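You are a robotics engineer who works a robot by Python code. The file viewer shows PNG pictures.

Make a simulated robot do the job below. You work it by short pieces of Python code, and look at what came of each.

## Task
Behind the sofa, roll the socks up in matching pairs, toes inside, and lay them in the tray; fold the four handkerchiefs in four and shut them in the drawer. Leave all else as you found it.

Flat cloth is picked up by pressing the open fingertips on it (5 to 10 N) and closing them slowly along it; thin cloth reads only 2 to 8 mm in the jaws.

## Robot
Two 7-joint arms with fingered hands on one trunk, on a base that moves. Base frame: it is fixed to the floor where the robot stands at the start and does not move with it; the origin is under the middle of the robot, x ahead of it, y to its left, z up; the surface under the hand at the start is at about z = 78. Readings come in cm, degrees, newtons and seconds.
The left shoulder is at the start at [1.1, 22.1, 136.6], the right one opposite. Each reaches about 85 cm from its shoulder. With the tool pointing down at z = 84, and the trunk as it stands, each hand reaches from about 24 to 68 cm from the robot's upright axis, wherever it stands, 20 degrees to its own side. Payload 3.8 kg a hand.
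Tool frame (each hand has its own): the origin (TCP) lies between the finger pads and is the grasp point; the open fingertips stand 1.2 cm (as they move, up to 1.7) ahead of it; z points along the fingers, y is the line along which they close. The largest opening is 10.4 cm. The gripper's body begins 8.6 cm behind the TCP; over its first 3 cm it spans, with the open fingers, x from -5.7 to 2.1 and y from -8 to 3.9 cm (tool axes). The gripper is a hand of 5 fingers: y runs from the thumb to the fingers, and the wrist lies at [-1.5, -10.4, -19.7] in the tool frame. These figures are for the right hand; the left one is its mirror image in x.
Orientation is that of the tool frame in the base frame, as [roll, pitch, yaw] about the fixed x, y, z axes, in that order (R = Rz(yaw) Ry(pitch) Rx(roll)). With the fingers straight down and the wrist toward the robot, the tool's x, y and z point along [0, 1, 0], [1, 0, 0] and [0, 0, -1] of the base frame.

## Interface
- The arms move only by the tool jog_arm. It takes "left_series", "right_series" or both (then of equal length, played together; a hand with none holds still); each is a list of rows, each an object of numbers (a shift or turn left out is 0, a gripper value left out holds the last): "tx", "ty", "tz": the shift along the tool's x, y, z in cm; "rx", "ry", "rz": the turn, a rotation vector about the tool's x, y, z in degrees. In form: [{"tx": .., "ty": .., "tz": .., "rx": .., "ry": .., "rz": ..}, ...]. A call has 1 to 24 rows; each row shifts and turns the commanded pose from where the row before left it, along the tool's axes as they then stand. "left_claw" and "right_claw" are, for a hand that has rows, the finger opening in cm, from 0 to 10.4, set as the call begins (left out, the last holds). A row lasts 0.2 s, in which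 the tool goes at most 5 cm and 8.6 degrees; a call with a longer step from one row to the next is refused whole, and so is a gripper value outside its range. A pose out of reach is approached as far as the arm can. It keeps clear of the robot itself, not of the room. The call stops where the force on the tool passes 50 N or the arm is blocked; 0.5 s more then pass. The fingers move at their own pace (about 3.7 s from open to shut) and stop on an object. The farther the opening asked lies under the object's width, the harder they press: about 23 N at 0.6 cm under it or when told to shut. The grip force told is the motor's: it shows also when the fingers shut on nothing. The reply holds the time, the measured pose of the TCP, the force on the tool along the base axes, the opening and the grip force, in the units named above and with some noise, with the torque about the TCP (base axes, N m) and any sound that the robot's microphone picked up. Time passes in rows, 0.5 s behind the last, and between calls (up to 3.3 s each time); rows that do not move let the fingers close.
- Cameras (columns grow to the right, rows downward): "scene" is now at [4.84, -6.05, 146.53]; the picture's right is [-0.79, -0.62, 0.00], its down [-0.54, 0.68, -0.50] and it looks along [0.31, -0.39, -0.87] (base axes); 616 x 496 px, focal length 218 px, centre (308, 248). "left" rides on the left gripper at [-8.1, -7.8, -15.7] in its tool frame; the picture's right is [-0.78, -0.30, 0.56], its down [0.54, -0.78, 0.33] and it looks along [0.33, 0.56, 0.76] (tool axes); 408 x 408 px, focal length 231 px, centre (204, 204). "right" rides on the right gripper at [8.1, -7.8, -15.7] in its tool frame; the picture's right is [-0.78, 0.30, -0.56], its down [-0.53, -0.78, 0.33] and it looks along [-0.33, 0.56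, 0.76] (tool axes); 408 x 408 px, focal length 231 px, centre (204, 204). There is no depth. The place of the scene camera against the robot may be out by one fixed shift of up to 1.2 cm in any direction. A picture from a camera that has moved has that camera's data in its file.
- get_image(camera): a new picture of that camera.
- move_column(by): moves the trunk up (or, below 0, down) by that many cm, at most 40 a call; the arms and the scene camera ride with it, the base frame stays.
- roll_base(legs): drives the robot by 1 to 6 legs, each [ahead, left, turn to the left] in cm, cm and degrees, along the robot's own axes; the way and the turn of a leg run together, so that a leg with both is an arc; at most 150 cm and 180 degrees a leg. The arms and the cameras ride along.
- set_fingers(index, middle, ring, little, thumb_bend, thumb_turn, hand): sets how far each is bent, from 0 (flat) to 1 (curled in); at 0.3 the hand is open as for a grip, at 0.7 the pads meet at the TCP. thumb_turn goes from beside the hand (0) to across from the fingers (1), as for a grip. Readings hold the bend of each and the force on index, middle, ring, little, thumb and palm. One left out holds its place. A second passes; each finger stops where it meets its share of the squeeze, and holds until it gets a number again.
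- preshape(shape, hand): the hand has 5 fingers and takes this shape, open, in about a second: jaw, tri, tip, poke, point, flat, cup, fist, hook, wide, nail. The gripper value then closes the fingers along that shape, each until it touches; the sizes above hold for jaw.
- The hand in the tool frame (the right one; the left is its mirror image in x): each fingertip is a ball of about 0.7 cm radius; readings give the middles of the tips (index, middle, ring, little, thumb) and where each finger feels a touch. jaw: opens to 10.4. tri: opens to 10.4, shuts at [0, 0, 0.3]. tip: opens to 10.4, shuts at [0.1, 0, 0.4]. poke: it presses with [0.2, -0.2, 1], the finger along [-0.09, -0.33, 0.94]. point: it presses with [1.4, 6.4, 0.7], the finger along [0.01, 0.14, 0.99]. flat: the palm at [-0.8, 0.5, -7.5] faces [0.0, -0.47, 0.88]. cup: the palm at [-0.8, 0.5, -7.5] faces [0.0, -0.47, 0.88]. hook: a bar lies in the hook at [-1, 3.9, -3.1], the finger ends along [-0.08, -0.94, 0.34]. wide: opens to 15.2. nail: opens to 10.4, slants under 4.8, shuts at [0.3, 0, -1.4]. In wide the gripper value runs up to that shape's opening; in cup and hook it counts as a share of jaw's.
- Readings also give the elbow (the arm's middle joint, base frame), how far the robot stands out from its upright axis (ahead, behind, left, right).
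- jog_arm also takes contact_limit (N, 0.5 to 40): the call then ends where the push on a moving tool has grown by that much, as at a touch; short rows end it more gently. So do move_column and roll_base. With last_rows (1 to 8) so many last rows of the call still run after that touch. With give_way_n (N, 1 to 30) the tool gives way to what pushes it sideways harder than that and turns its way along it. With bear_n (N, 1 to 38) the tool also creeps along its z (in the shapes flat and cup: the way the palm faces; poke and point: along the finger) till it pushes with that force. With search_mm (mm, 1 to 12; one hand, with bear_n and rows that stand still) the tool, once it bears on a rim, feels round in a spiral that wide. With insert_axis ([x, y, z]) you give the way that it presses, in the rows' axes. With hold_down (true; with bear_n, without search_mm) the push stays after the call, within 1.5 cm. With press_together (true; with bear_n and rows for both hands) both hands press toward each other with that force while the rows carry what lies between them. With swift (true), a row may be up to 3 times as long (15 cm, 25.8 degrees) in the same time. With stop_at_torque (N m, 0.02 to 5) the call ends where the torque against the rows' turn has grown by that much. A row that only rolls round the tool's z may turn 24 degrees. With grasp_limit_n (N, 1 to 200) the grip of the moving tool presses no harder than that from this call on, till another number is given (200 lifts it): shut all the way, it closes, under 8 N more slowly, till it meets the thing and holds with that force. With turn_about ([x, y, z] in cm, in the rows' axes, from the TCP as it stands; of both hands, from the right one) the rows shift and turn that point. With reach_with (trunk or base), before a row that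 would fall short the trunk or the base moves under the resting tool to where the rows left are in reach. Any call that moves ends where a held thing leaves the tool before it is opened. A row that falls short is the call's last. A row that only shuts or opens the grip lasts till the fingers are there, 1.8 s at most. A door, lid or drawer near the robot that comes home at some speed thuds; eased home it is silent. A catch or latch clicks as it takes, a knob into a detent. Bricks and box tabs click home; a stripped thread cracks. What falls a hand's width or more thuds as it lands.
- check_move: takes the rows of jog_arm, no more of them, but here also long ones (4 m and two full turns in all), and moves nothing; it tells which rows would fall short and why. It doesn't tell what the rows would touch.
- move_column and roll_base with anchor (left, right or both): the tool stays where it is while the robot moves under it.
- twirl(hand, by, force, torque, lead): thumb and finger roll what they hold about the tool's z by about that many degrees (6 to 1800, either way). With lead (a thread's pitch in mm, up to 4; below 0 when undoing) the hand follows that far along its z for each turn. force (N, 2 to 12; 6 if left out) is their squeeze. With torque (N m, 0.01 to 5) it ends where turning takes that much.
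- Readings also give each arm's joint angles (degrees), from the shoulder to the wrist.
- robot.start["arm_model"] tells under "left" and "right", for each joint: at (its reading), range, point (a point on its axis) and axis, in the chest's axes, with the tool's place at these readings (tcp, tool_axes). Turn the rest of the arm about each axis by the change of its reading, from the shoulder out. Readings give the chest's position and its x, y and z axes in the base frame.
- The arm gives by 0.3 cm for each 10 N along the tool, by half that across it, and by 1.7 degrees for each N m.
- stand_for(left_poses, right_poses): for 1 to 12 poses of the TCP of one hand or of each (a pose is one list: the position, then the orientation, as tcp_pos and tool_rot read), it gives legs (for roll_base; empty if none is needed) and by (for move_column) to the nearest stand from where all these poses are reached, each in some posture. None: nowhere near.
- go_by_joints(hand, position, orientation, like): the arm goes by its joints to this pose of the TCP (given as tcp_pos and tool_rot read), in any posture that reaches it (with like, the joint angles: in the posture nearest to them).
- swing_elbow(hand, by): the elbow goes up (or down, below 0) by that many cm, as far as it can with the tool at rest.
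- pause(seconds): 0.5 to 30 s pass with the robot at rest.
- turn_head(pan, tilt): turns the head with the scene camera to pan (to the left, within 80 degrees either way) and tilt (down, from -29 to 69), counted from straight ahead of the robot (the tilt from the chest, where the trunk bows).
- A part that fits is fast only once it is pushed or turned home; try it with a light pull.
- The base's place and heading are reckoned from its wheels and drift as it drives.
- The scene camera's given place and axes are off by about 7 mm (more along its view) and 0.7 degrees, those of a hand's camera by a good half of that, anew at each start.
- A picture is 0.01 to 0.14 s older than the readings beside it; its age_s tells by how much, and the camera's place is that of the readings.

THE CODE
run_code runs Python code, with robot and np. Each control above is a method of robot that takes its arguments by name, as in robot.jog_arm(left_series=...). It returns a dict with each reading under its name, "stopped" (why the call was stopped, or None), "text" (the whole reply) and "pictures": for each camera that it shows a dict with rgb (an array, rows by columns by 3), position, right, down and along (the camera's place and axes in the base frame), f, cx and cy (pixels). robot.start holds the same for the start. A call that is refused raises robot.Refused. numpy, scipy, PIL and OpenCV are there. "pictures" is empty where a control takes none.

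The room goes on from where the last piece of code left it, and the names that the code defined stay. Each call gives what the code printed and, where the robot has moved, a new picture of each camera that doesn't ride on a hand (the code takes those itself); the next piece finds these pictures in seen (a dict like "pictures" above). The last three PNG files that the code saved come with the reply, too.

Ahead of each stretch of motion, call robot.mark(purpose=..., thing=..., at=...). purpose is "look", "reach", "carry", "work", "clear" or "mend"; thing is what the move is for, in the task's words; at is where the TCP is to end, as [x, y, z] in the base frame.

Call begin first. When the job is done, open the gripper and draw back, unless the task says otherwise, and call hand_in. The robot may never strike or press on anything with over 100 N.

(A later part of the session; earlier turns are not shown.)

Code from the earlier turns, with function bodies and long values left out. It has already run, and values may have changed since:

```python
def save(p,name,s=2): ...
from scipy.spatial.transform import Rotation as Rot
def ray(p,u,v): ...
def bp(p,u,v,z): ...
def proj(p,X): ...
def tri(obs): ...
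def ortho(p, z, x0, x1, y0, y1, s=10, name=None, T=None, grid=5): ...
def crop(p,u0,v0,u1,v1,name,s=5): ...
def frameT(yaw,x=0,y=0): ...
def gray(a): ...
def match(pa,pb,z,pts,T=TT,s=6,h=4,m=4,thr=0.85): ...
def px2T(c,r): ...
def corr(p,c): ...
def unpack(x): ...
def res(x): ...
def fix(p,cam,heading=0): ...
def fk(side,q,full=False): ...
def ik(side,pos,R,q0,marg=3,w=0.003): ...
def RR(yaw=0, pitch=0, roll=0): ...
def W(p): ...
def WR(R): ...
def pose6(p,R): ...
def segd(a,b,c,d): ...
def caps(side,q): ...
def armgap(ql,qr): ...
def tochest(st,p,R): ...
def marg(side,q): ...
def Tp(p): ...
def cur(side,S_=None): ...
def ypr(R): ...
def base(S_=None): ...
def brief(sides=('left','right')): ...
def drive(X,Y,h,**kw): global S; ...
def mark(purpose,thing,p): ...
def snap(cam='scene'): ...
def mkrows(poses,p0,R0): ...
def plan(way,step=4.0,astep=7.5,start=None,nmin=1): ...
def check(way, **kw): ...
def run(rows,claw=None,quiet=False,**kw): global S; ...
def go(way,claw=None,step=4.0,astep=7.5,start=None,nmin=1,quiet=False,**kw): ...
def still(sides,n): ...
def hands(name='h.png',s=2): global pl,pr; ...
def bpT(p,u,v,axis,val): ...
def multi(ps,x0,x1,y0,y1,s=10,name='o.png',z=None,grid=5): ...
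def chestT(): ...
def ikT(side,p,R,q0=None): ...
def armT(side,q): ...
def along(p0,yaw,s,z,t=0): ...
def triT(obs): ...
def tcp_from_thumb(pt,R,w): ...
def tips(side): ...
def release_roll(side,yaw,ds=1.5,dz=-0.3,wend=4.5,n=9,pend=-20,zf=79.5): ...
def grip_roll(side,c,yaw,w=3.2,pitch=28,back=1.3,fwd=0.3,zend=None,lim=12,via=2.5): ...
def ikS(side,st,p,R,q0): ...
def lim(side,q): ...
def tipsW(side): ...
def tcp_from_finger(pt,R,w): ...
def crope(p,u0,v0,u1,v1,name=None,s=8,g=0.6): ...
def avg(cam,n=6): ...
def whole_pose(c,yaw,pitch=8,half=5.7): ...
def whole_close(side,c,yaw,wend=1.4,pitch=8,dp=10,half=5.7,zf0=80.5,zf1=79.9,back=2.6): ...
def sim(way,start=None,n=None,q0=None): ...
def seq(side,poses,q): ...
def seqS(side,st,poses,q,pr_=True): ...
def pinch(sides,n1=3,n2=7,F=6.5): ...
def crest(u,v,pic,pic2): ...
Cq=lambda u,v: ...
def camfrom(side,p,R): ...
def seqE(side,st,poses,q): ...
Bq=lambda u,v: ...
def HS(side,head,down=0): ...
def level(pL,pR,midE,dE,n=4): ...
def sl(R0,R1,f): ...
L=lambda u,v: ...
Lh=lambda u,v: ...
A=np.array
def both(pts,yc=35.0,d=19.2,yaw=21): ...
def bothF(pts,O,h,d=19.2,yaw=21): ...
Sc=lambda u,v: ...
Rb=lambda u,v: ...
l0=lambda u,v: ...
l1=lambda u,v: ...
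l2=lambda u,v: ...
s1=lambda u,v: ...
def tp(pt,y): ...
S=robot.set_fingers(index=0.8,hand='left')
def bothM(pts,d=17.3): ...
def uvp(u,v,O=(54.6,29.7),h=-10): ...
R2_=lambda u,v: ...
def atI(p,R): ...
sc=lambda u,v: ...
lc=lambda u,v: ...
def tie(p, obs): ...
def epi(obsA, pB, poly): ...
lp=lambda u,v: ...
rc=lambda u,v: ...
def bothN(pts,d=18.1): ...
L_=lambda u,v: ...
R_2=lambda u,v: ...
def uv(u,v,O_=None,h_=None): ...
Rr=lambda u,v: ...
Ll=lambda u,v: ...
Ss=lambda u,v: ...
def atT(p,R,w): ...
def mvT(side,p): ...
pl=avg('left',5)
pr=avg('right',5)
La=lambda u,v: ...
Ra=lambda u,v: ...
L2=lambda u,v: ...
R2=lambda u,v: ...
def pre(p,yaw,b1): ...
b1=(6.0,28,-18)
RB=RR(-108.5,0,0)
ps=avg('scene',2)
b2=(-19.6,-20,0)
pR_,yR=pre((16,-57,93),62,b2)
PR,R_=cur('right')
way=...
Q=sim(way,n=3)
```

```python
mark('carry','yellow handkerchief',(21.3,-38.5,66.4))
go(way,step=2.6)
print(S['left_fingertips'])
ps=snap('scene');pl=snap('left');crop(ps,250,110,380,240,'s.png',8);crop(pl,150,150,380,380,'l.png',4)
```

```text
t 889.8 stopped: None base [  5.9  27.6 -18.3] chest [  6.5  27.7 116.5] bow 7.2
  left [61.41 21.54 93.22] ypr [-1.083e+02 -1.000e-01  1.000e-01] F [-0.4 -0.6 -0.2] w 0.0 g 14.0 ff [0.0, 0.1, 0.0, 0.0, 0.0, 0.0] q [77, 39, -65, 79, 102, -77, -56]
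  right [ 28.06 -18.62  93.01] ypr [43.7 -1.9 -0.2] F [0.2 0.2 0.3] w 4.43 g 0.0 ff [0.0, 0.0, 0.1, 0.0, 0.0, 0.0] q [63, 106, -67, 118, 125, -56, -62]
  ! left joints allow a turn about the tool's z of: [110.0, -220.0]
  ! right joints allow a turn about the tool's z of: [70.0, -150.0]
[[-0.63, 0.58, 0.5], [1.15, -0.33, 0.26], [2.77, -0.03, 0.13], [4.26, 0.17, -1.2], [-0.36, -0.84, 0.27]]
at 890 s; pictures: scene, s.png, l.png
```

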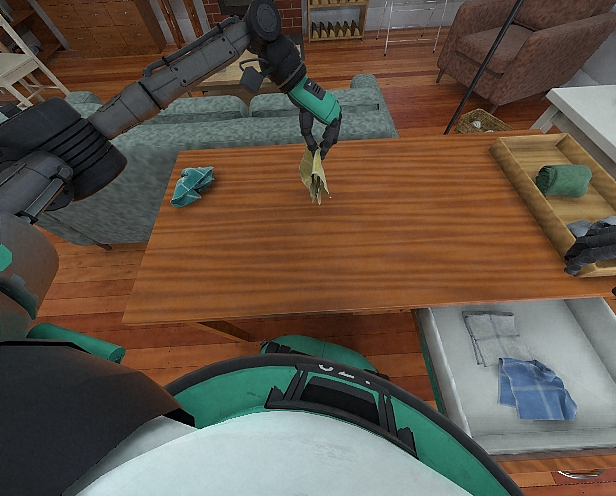

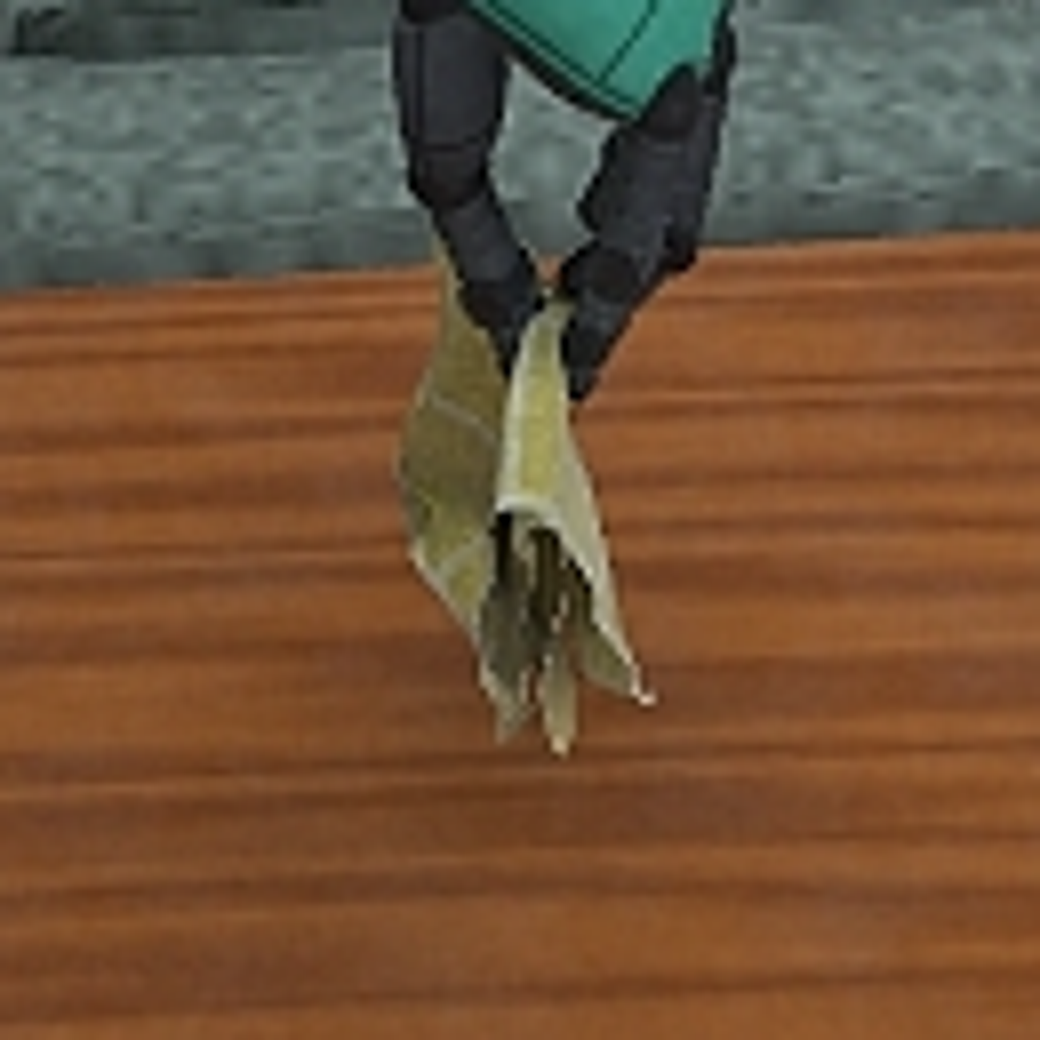

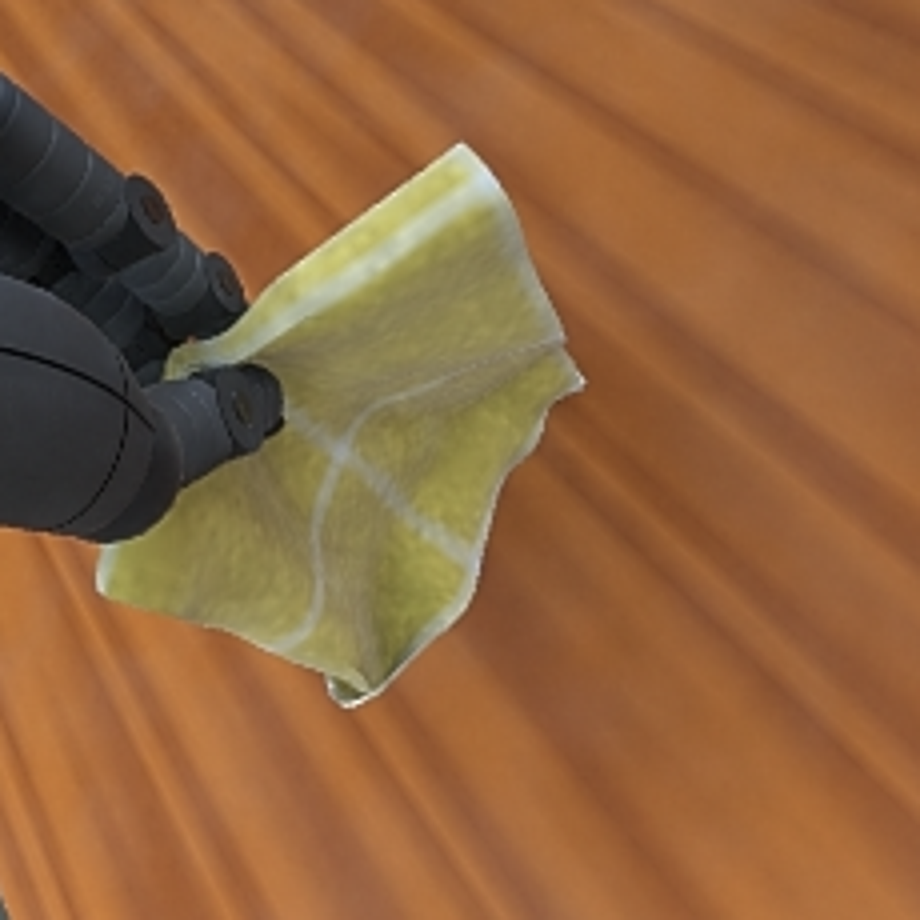

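```python
def driveN(pts,**kw):
    global S
    b=base();legs=[]
    for X,Y,h_ in pts:
        d=Rot.from_euler('z',-(b[2]+h_)/2,degrees=True).apply([X-b[0],Y-b[1],0]);a=np.radians(h_-b[2])/2;k=1 if abs(a)<1e-4 else a/np.sin(a)
        legs.append([float(d[0]*k),float(d[1]*k),float(h_-b[2])]);b=A([X,Y,h_])
    S=robot.roll_base(legs=legs,**kw);brief()
driveN([(-19.6,26,0),(-19.6,-20,0)])
print(S['left_fingertips'])
ps=snap('scene');hands()
multi([ps,pr],0,32,-48,0,s=14,name='o.png',z=64.6)
```

```text
t 895.0 stopped: None base [-19.5 -20.3   0.6] chest [-18.8 -20.7 116.5] bow 7.3
  left [35.16 -9.02 93.12] ypr [-89.7   0.3   0.2] F [-0.3 -0.3 -0.3] w 0.0 g 14.0 ff [0.0, 0.0, 0.0, 0.1, 0.0, 0.0] q [77, 39, -65, 79, 103, -77, -56]
  right [ 16.37 -57.72  93.02] ypr [62.3 -2.  -0.2] F [ 0.5 -0.1  0.3] w 4.43 g 0.1 ff [0.0, 0.0, 0.0, 0.0, 0.0, 0.0] q [63, 106, -67, 118, 125, -57, -62]
[[-0.63, 0.58, 0.5], [1.15, -0.33, 0.26], [2.77, -0.03, 0.13], [4.26, 0.17, -1.2], [-0.36, -0.84, 0.27]]
at 896 s; pictures: scene, h.png, o.png
```

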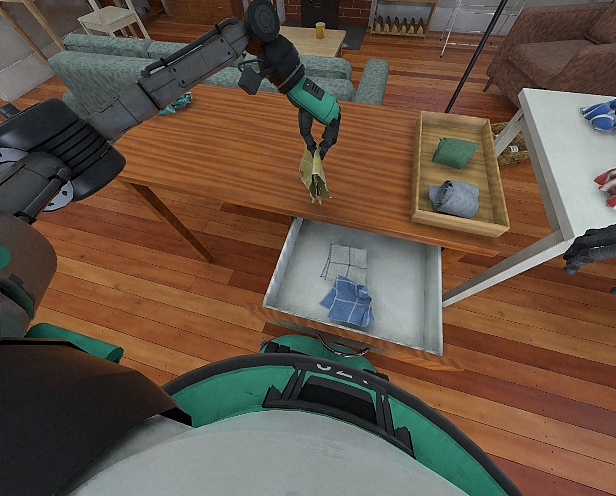

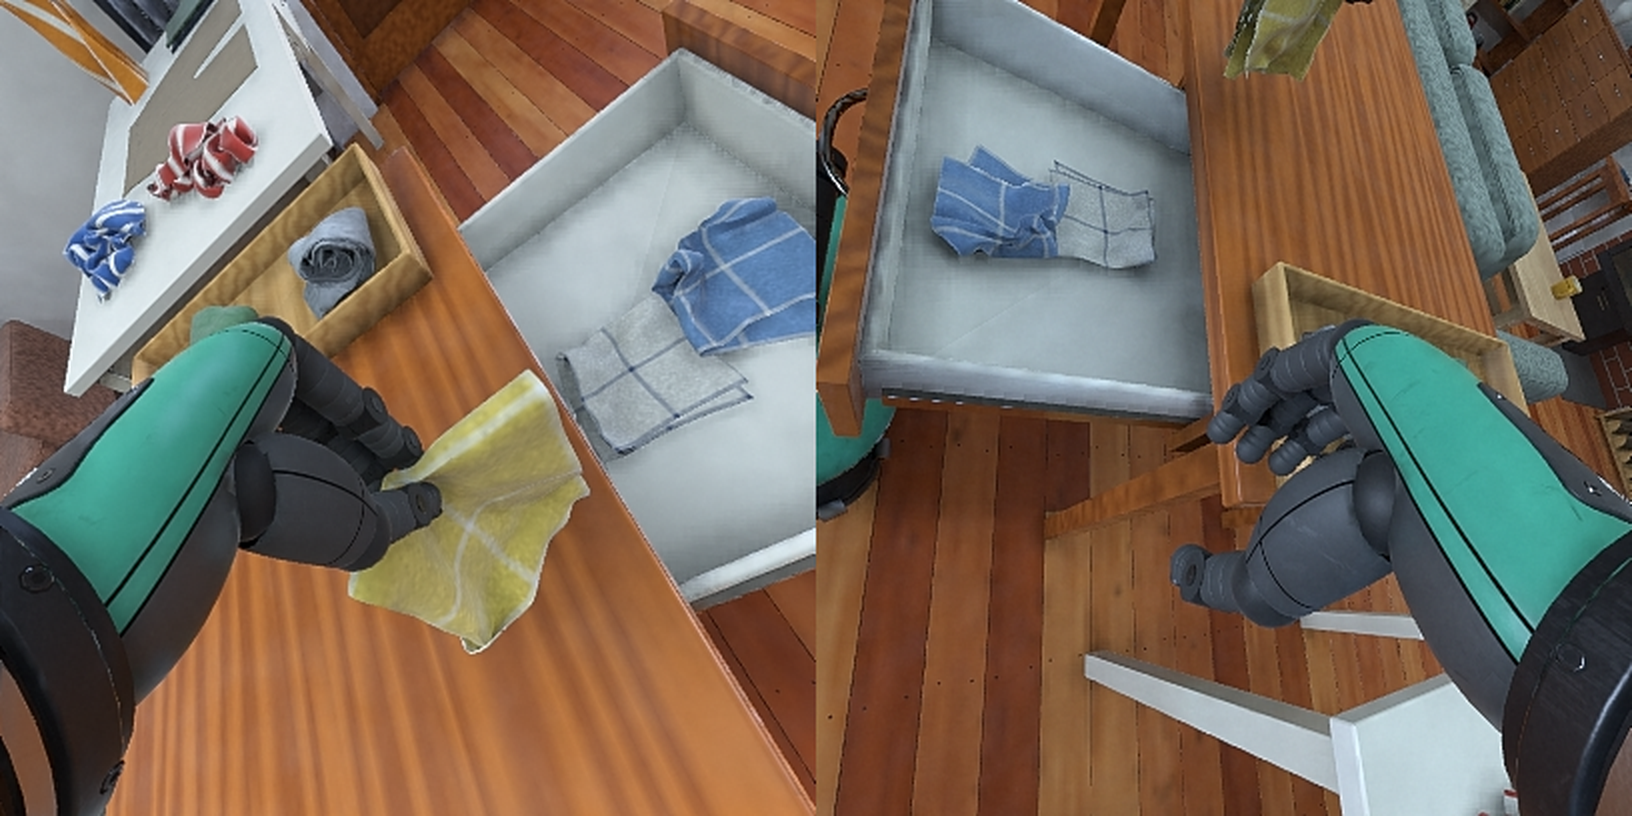

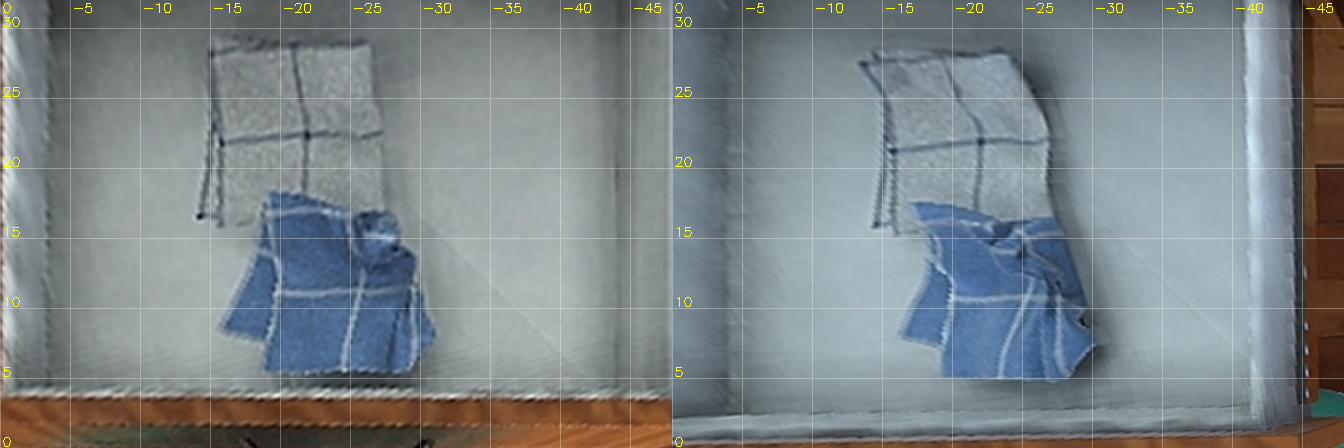

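```python
crop(pr,185,0,285,55,'r.png',12)
for uvv in [(1228,76),(1247,68),(1298,80),(1308,70)]: print(uvv,bpT(pr,uvv[0]/2-408,uvv[1]/2,1,-9.5).round(1))
for uvv in [(530,370),(588,490),(470,652),(349,590)]: print(uvv,[bpT(pl,uvv[0]/2,uvv[1]/2,1,y).round(1) for y in (-9.3,-8)])
crop(ps,270,120,370,220,'s.png',10)
```

```text
(1228, 76) [30.1 -9.5 80.4]
(1247, 68) [31.5 -9.5 82.2]
(1298, 80) [37.3 -9.5 84. ]
(1308, 70) [37.5 -9.5 85.4]
(530, 370) [array([28.2, -9.3, 95.4]), array([28. , -8. , 97.5])]
(588, 490) [array([30.3, -9.3, 80.5]), array([29.8, -8. , 84.9])]
(470, 652) [array([67.1, -9.3, 28.8]), array([60.8, -8. , 41.4])]
(349, 590) [array([45.5, -9.3, 84.9]), array([42.6, -8. , 88.7])]
at 896 s; pictures: r.png, s.png
```

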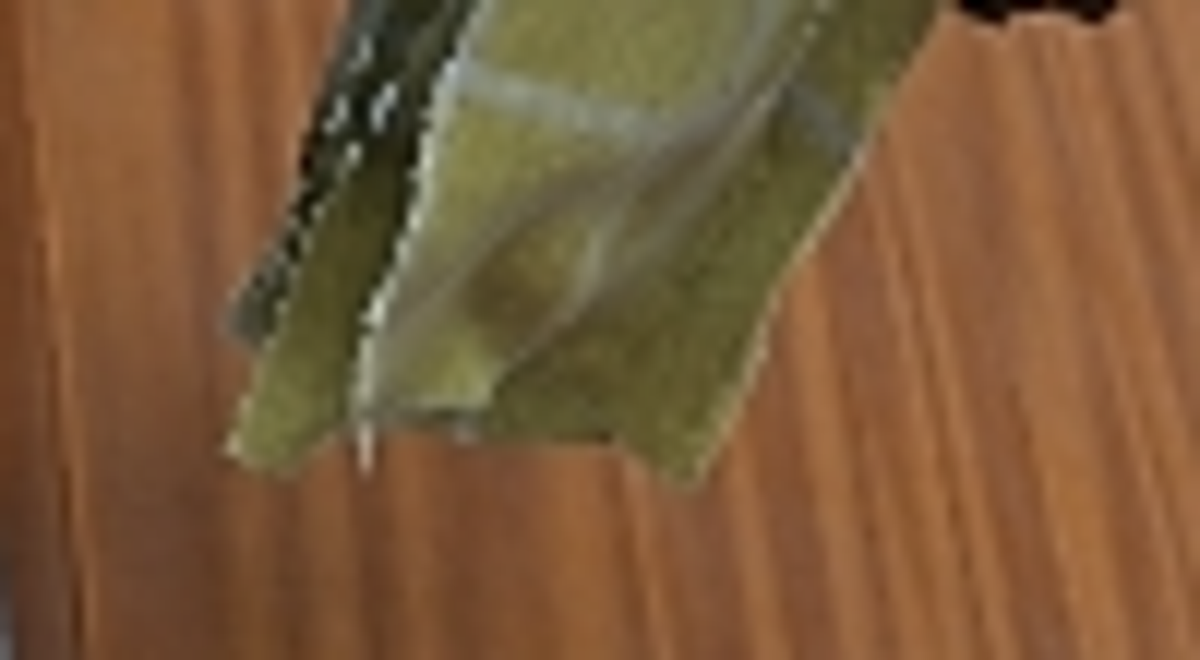

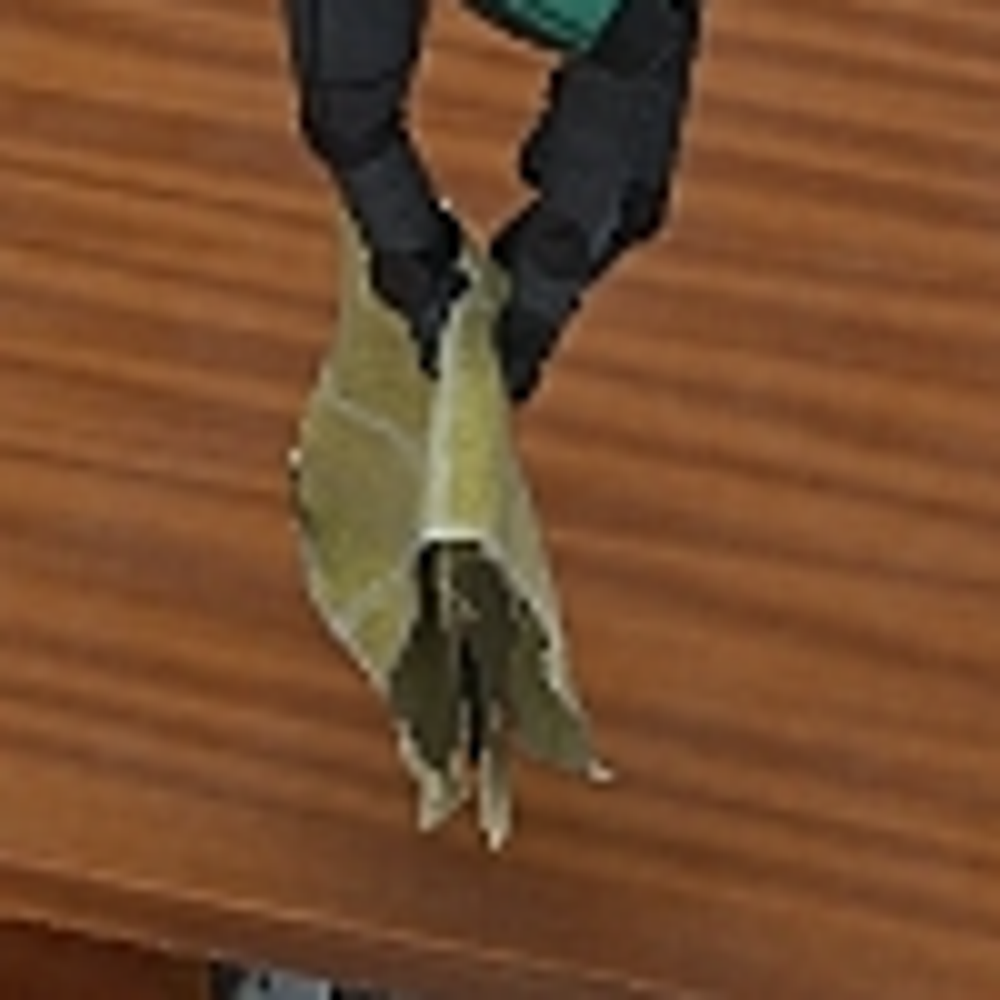

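```python
way={'left':[(A([25,-22,92.5]),RR(-90,0)),(A([21,-31,90]),RR(-90,0)),(A([20.7,-38,83]),RR(-90,0)),(A([20.7,-40.3,78.5]),RR(-90,1))]}
w2={'left':[(A([20.7,-39.3,76]),RR(-90,4)),(A([20.7,-36,73.2]),RR(-90,11)),(A([20.7,-32.5,70.4]),RR(-90,18)),(A([20.7,-29.2,67.8]),RR(-90,24))]}
Q=sim({'left':way['left']+w2['left']},n=2);print(armT('left',Q['left']).round(0)[3:])
```

```text
0 l [ 32. -12.  93.] e0.0 41j6 [ 76  40 -66  87 101 -74 -49] gap 32.2
 2 l [ 28. -18.  93.] e0.0 46j4 [ 75  39 -68  98  95 -69 -37] gap 32.2
 4 l [ 24. -24.  92.] e0.0 41j4 [ 75  32 -72 103  88 -66 -26] gap 25.8
 6 l [ 21. -31.  90.] e0.0 43j4 [ 75  22 -76 101  81 -63 -17] gap 18.8
 8 l [ 21. -37.  85.] e0.0 35j2 [ 72  12 -81  91  75 -58 -17] gap 14.5
10 l [ 21. -40.  78.] e0.0 28j2 [ 66   5 -84  79  73 -50 -22] gap 14.7
12 l [ 21. -35.  73.] e0.0 40j2 [ 55  17 -81  82  82 -38 -43] gap 22.7
14 l [ 21. -29.  68.] e0.0 46j2 [ 39  23 -67  77 104 -39 -80] gap 30.8
14 l [ 21. -29.  68.] e0.0 46j2 [ 39  23 -67  77 104 -39 -80] gap 30.8
[[  1.  11.  93.]
 [  8.   5.  88.]
 [ 22. -12.  82.]
 [ 22. -16.  79.]]
at 896 s; pictures: none, as the robot has not moved
```

```python
mark('carry','yellow handkerchief',(20.7,-29.2,67.8))
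go(way,step=3.2,quiet=True)
if not S['stopped']:
    go({'left':w2['left'][:2]},step=1.4)
ps=snap('scene');hands();crop(ps,340,210,460,330,'s.png',8);crop(pr,60,60,220,220,'r.png',6)
```

```text
t 901.2 stopped: None base [-19.5 -20.3   0.6] chest [-18.9 -20.8 116.6] bow 7.2
  left [ 20.79 -35.97  73.21] ypr [-89.9  11.4   0.4] F [-0.6 -0.4 -0.1] w 0.0 g 13.6 ff [0.0, 0.0, 0.0, 0.0, 0.0, 0.0] q [56, 16, -82, 82, 80, -38, -39]
  ! left joints allow a turn about the tool's z of: [80.0, -110.0]
at 901 s; pictures: scene, h.png, s.png, r.png
```

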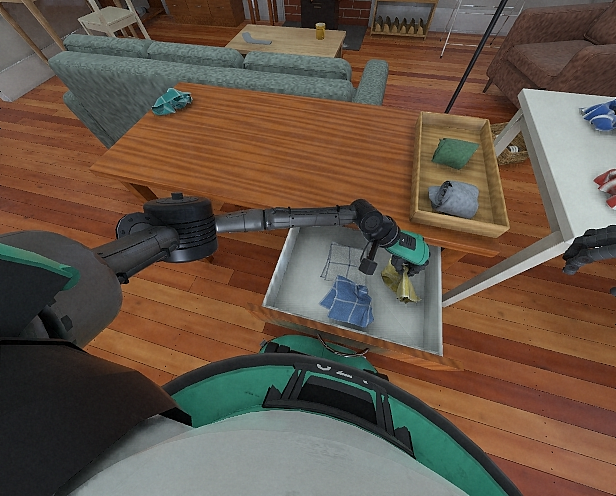

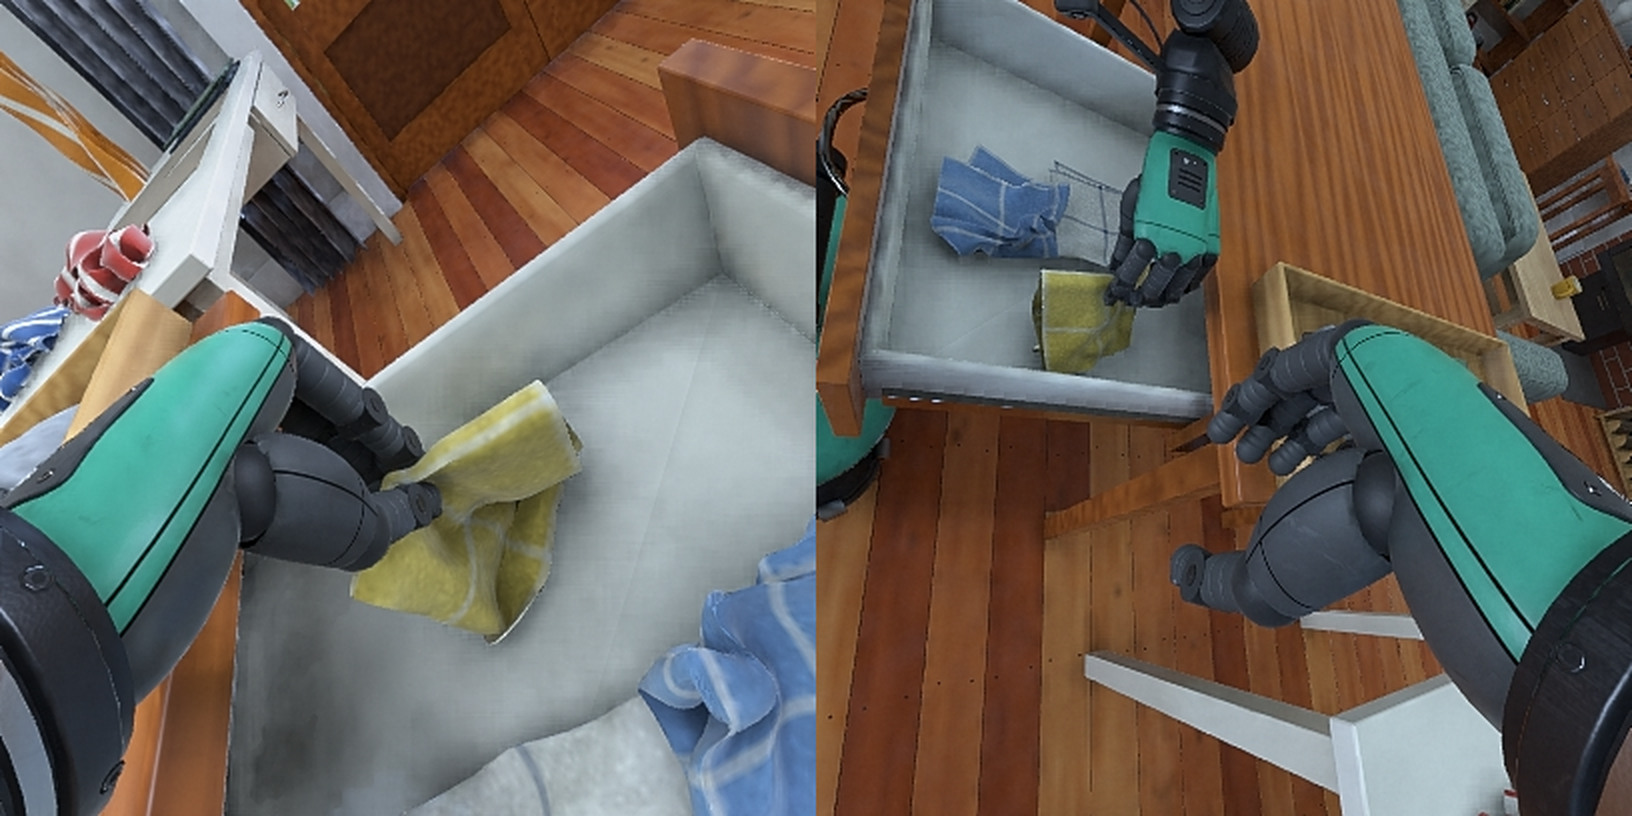

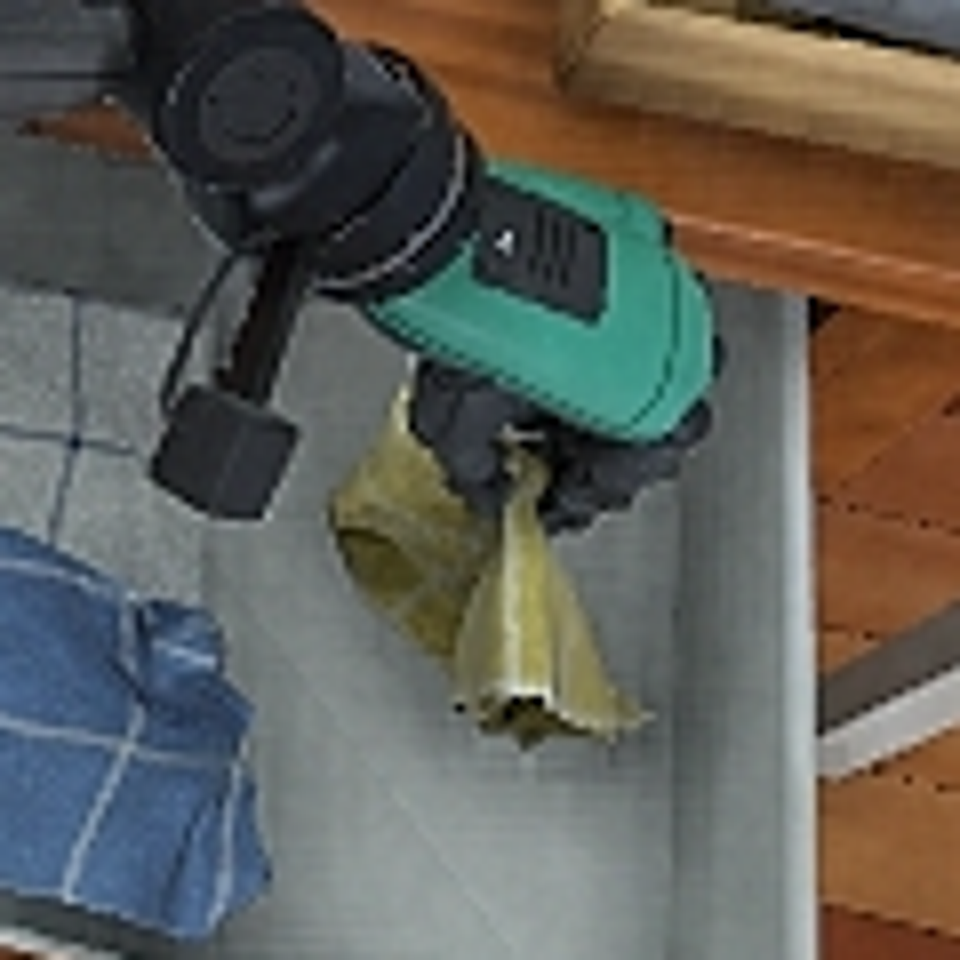

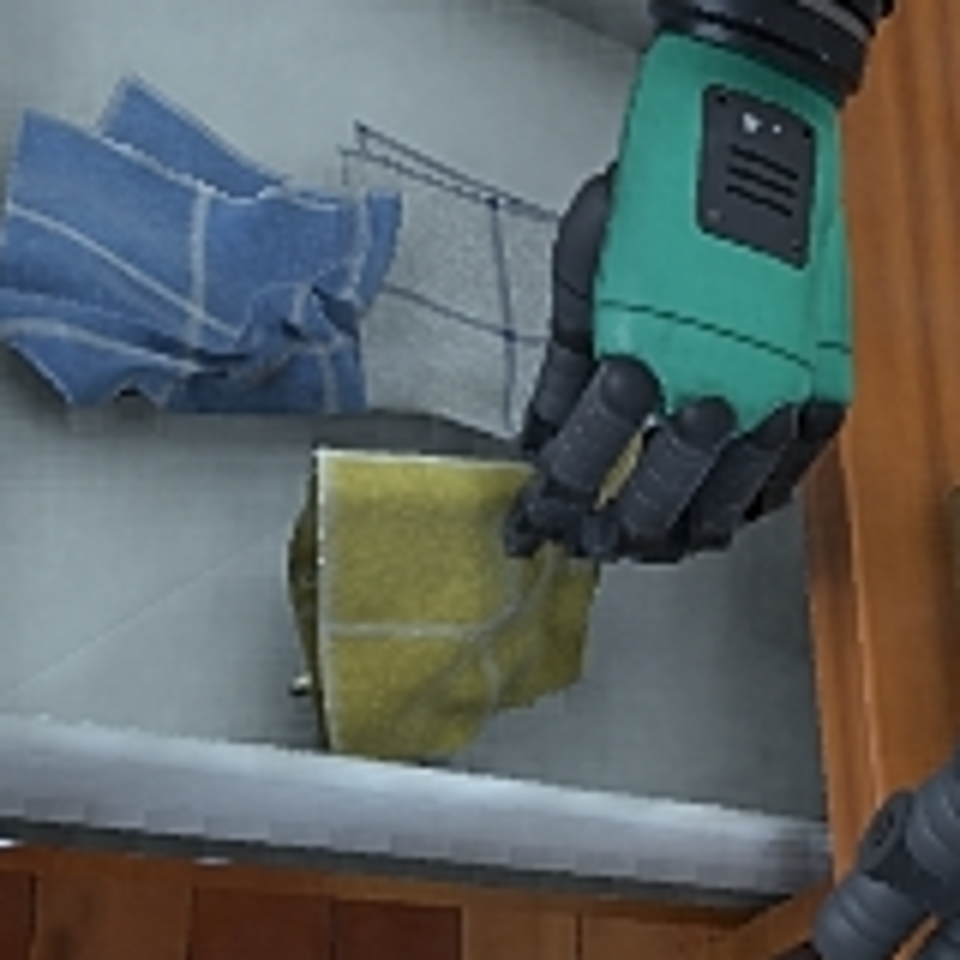

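```python
go({'left':[(A([20.7,-32.3,70.8]),RR(-90,20)),(A([20.7,-28.8,68.4]),RR(-90,28))]},step=1.2,contact_limit=6)
ps=avg('scene',2);hands();crop(ps,340,210,460,330,'s.png',8);crop(pr,60,60,220,220,'r.png',6)
```

```text
t 905.4 stopped: None base [-19.5 -20.3   0.6] chest [-18.9 -20.8 116.6] bow 7.2
  left [ 20.65 -28.79  68.41] ypr [-89.9  28.   -0.1] F [-0.6 -0.9  0.2] w 0.0 g 14.0 ff [0.1, 0.1, 0.0, 0.0, 0.0, 0.0] q [37, 24, -65, 76, 110, -40, -87]
  ! left joints allow a turn about the tool's z of: [130.0, -20.0]
at 905 s; pictures: scene, h.png, s.png, r.png
```

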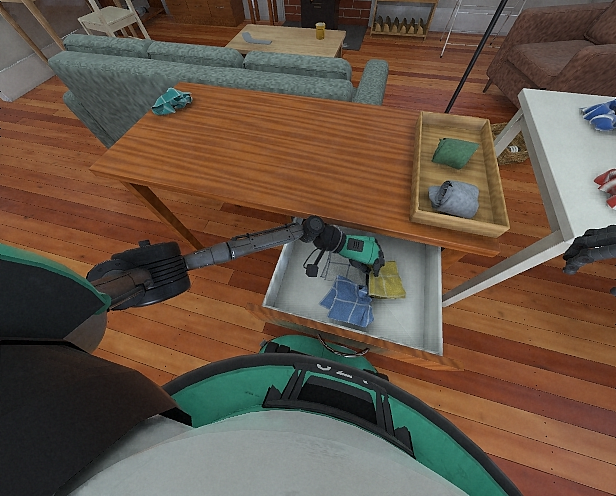

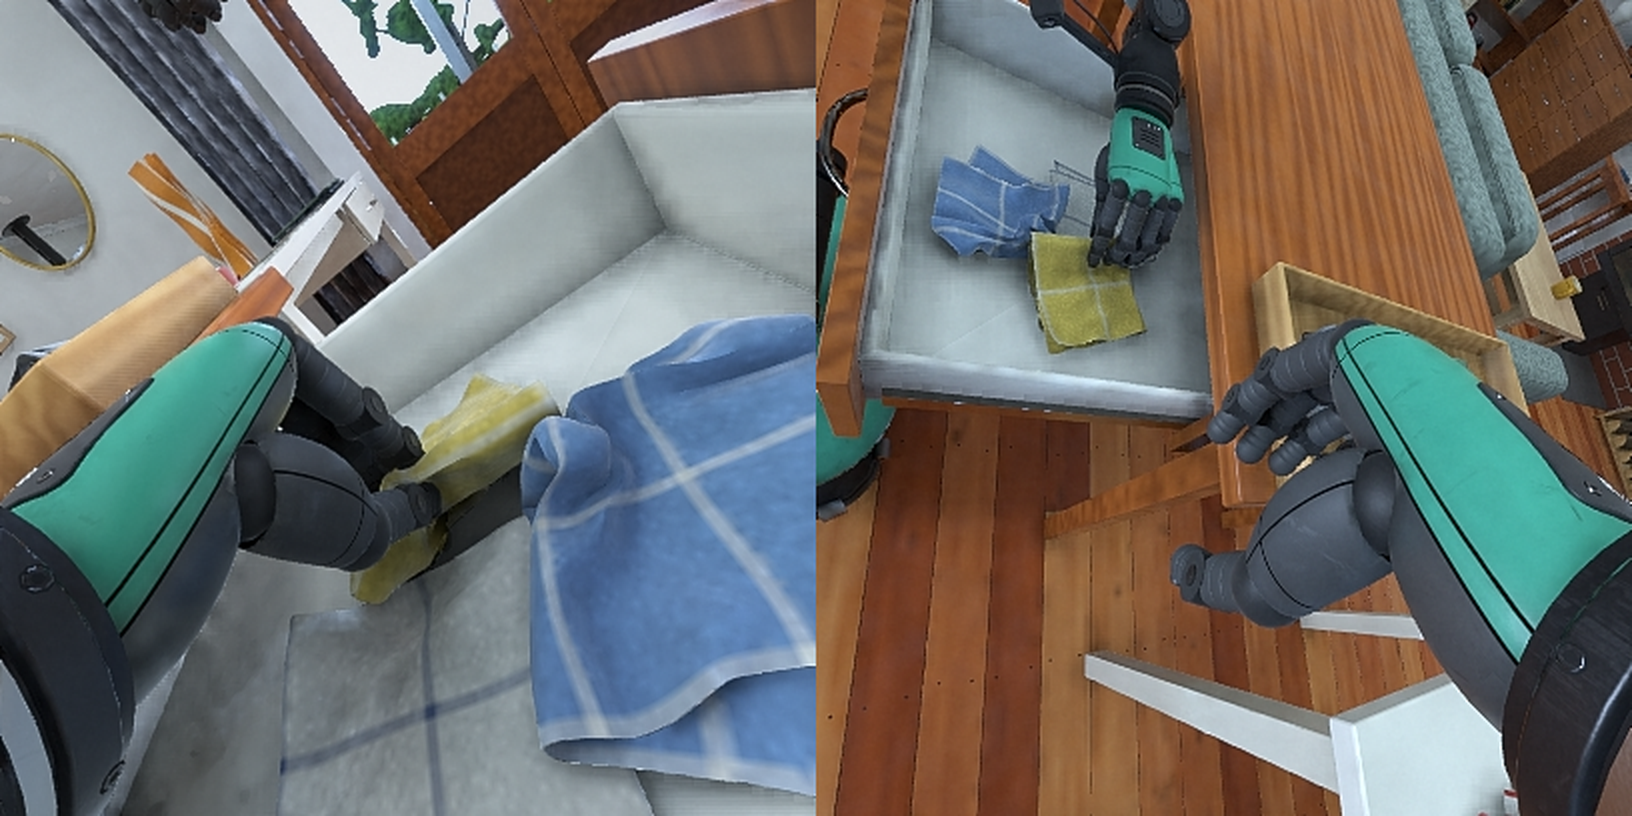

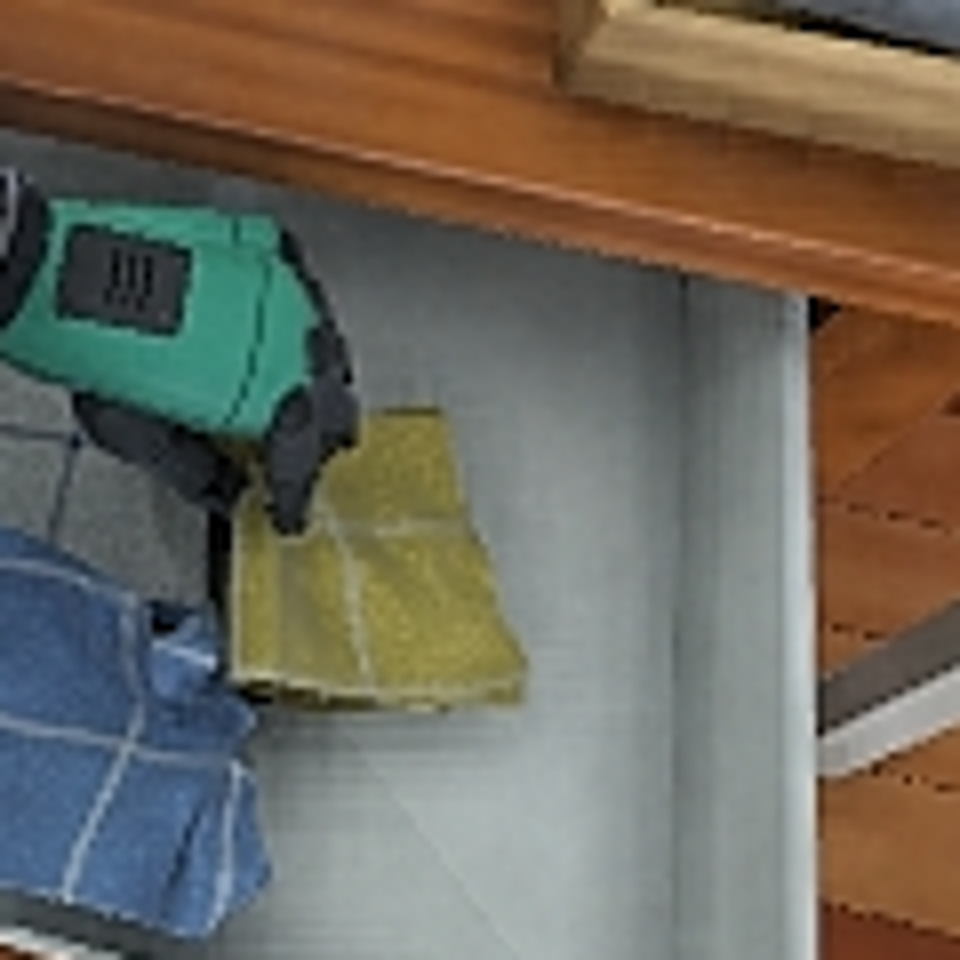

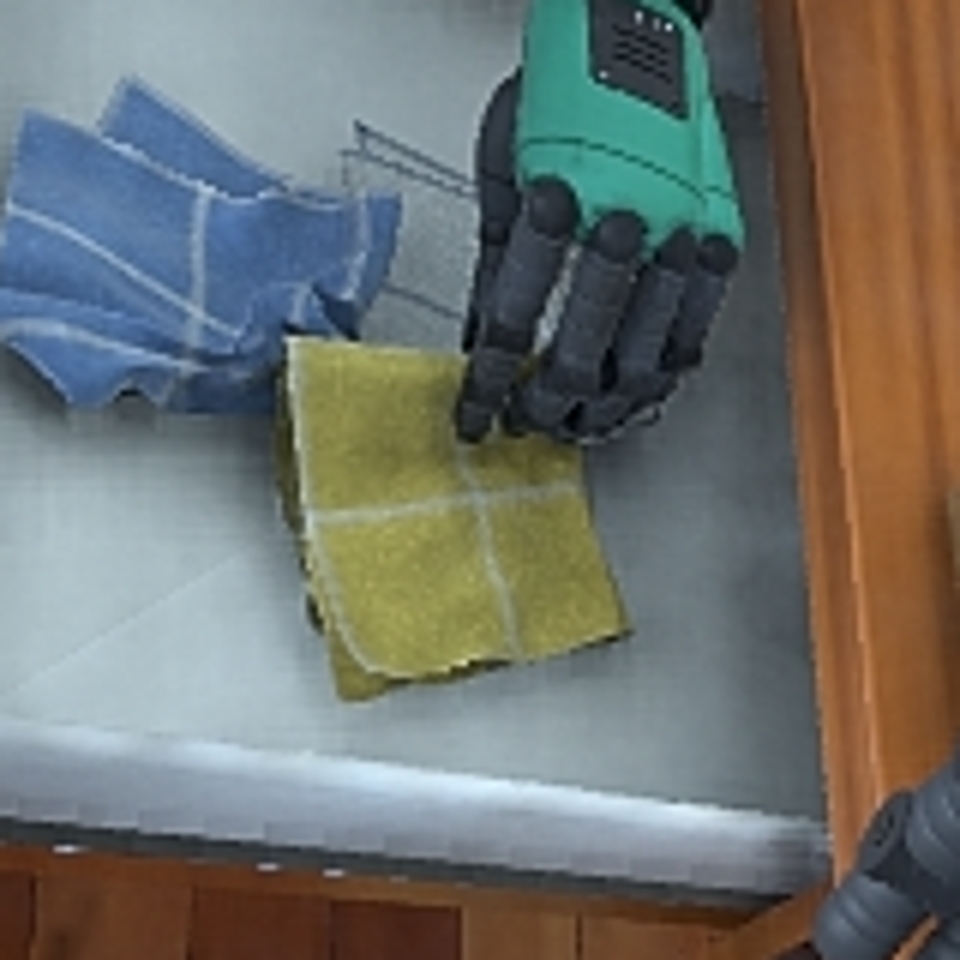

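```python
for n,(u,v) in dict(GU=(313,618),D=(342,700),L=(385,675),fc=(632,632)).items(): print(n,bpT(pr,60+u/6,60+v/6,2,64.8).round(1))
mark('clear','yellow handkerchief',(19,-18,82))
Rr_=RR(-90,28)
run(still(['left'],4),claw={'left':2.2},quiet=True)
go({'left':[(A([20.7,-26.8,68.5]),Rr_),(A([20.7,-24.6,68.9]),Rr_),(A([20.3,-22.5,71]),RR(-90,25))]},step=0.8,quiet=True)
go({'left':[(A([19,-20,77]),RR(-86,16)),(A([18,-17,83]),RR(-76,8))]},step=3)
ps=avg('scene',3);hands();crop(ps,310,230,440,340,'s.png',9);multi([ps,pl,pr],2,32,-46,-10,s=15,name='o.png',z=65.2)
```

```text
GU [ 15.1 -36.3  64.8]
D [ 16.1 -39.1  64.8]
L [ 17.5 -37.9  64.8]
fc [ 26.7 -34.2  64.8]
t 910.9 stopped: None base [-19.5 -20.3   0.6] chest [-18.8 -20.8 116.5] bow 7.3
  left [ 18.07 -17.05  83.07] ypr [-76.2   7.7   0.2] F [-0.1 -0.5  0. ] w 2.0 g 0.0 ff [0.0, 0.0, 0.1, 0.0, 0.0, 0.0] q [55, 56, -72, 123, 74, -44, -18]
  ! left joints allow a turn about the tool's z of: [180.0, -110.0]
at 911 s; pictures: scene, h.png, s.png, o.png
```

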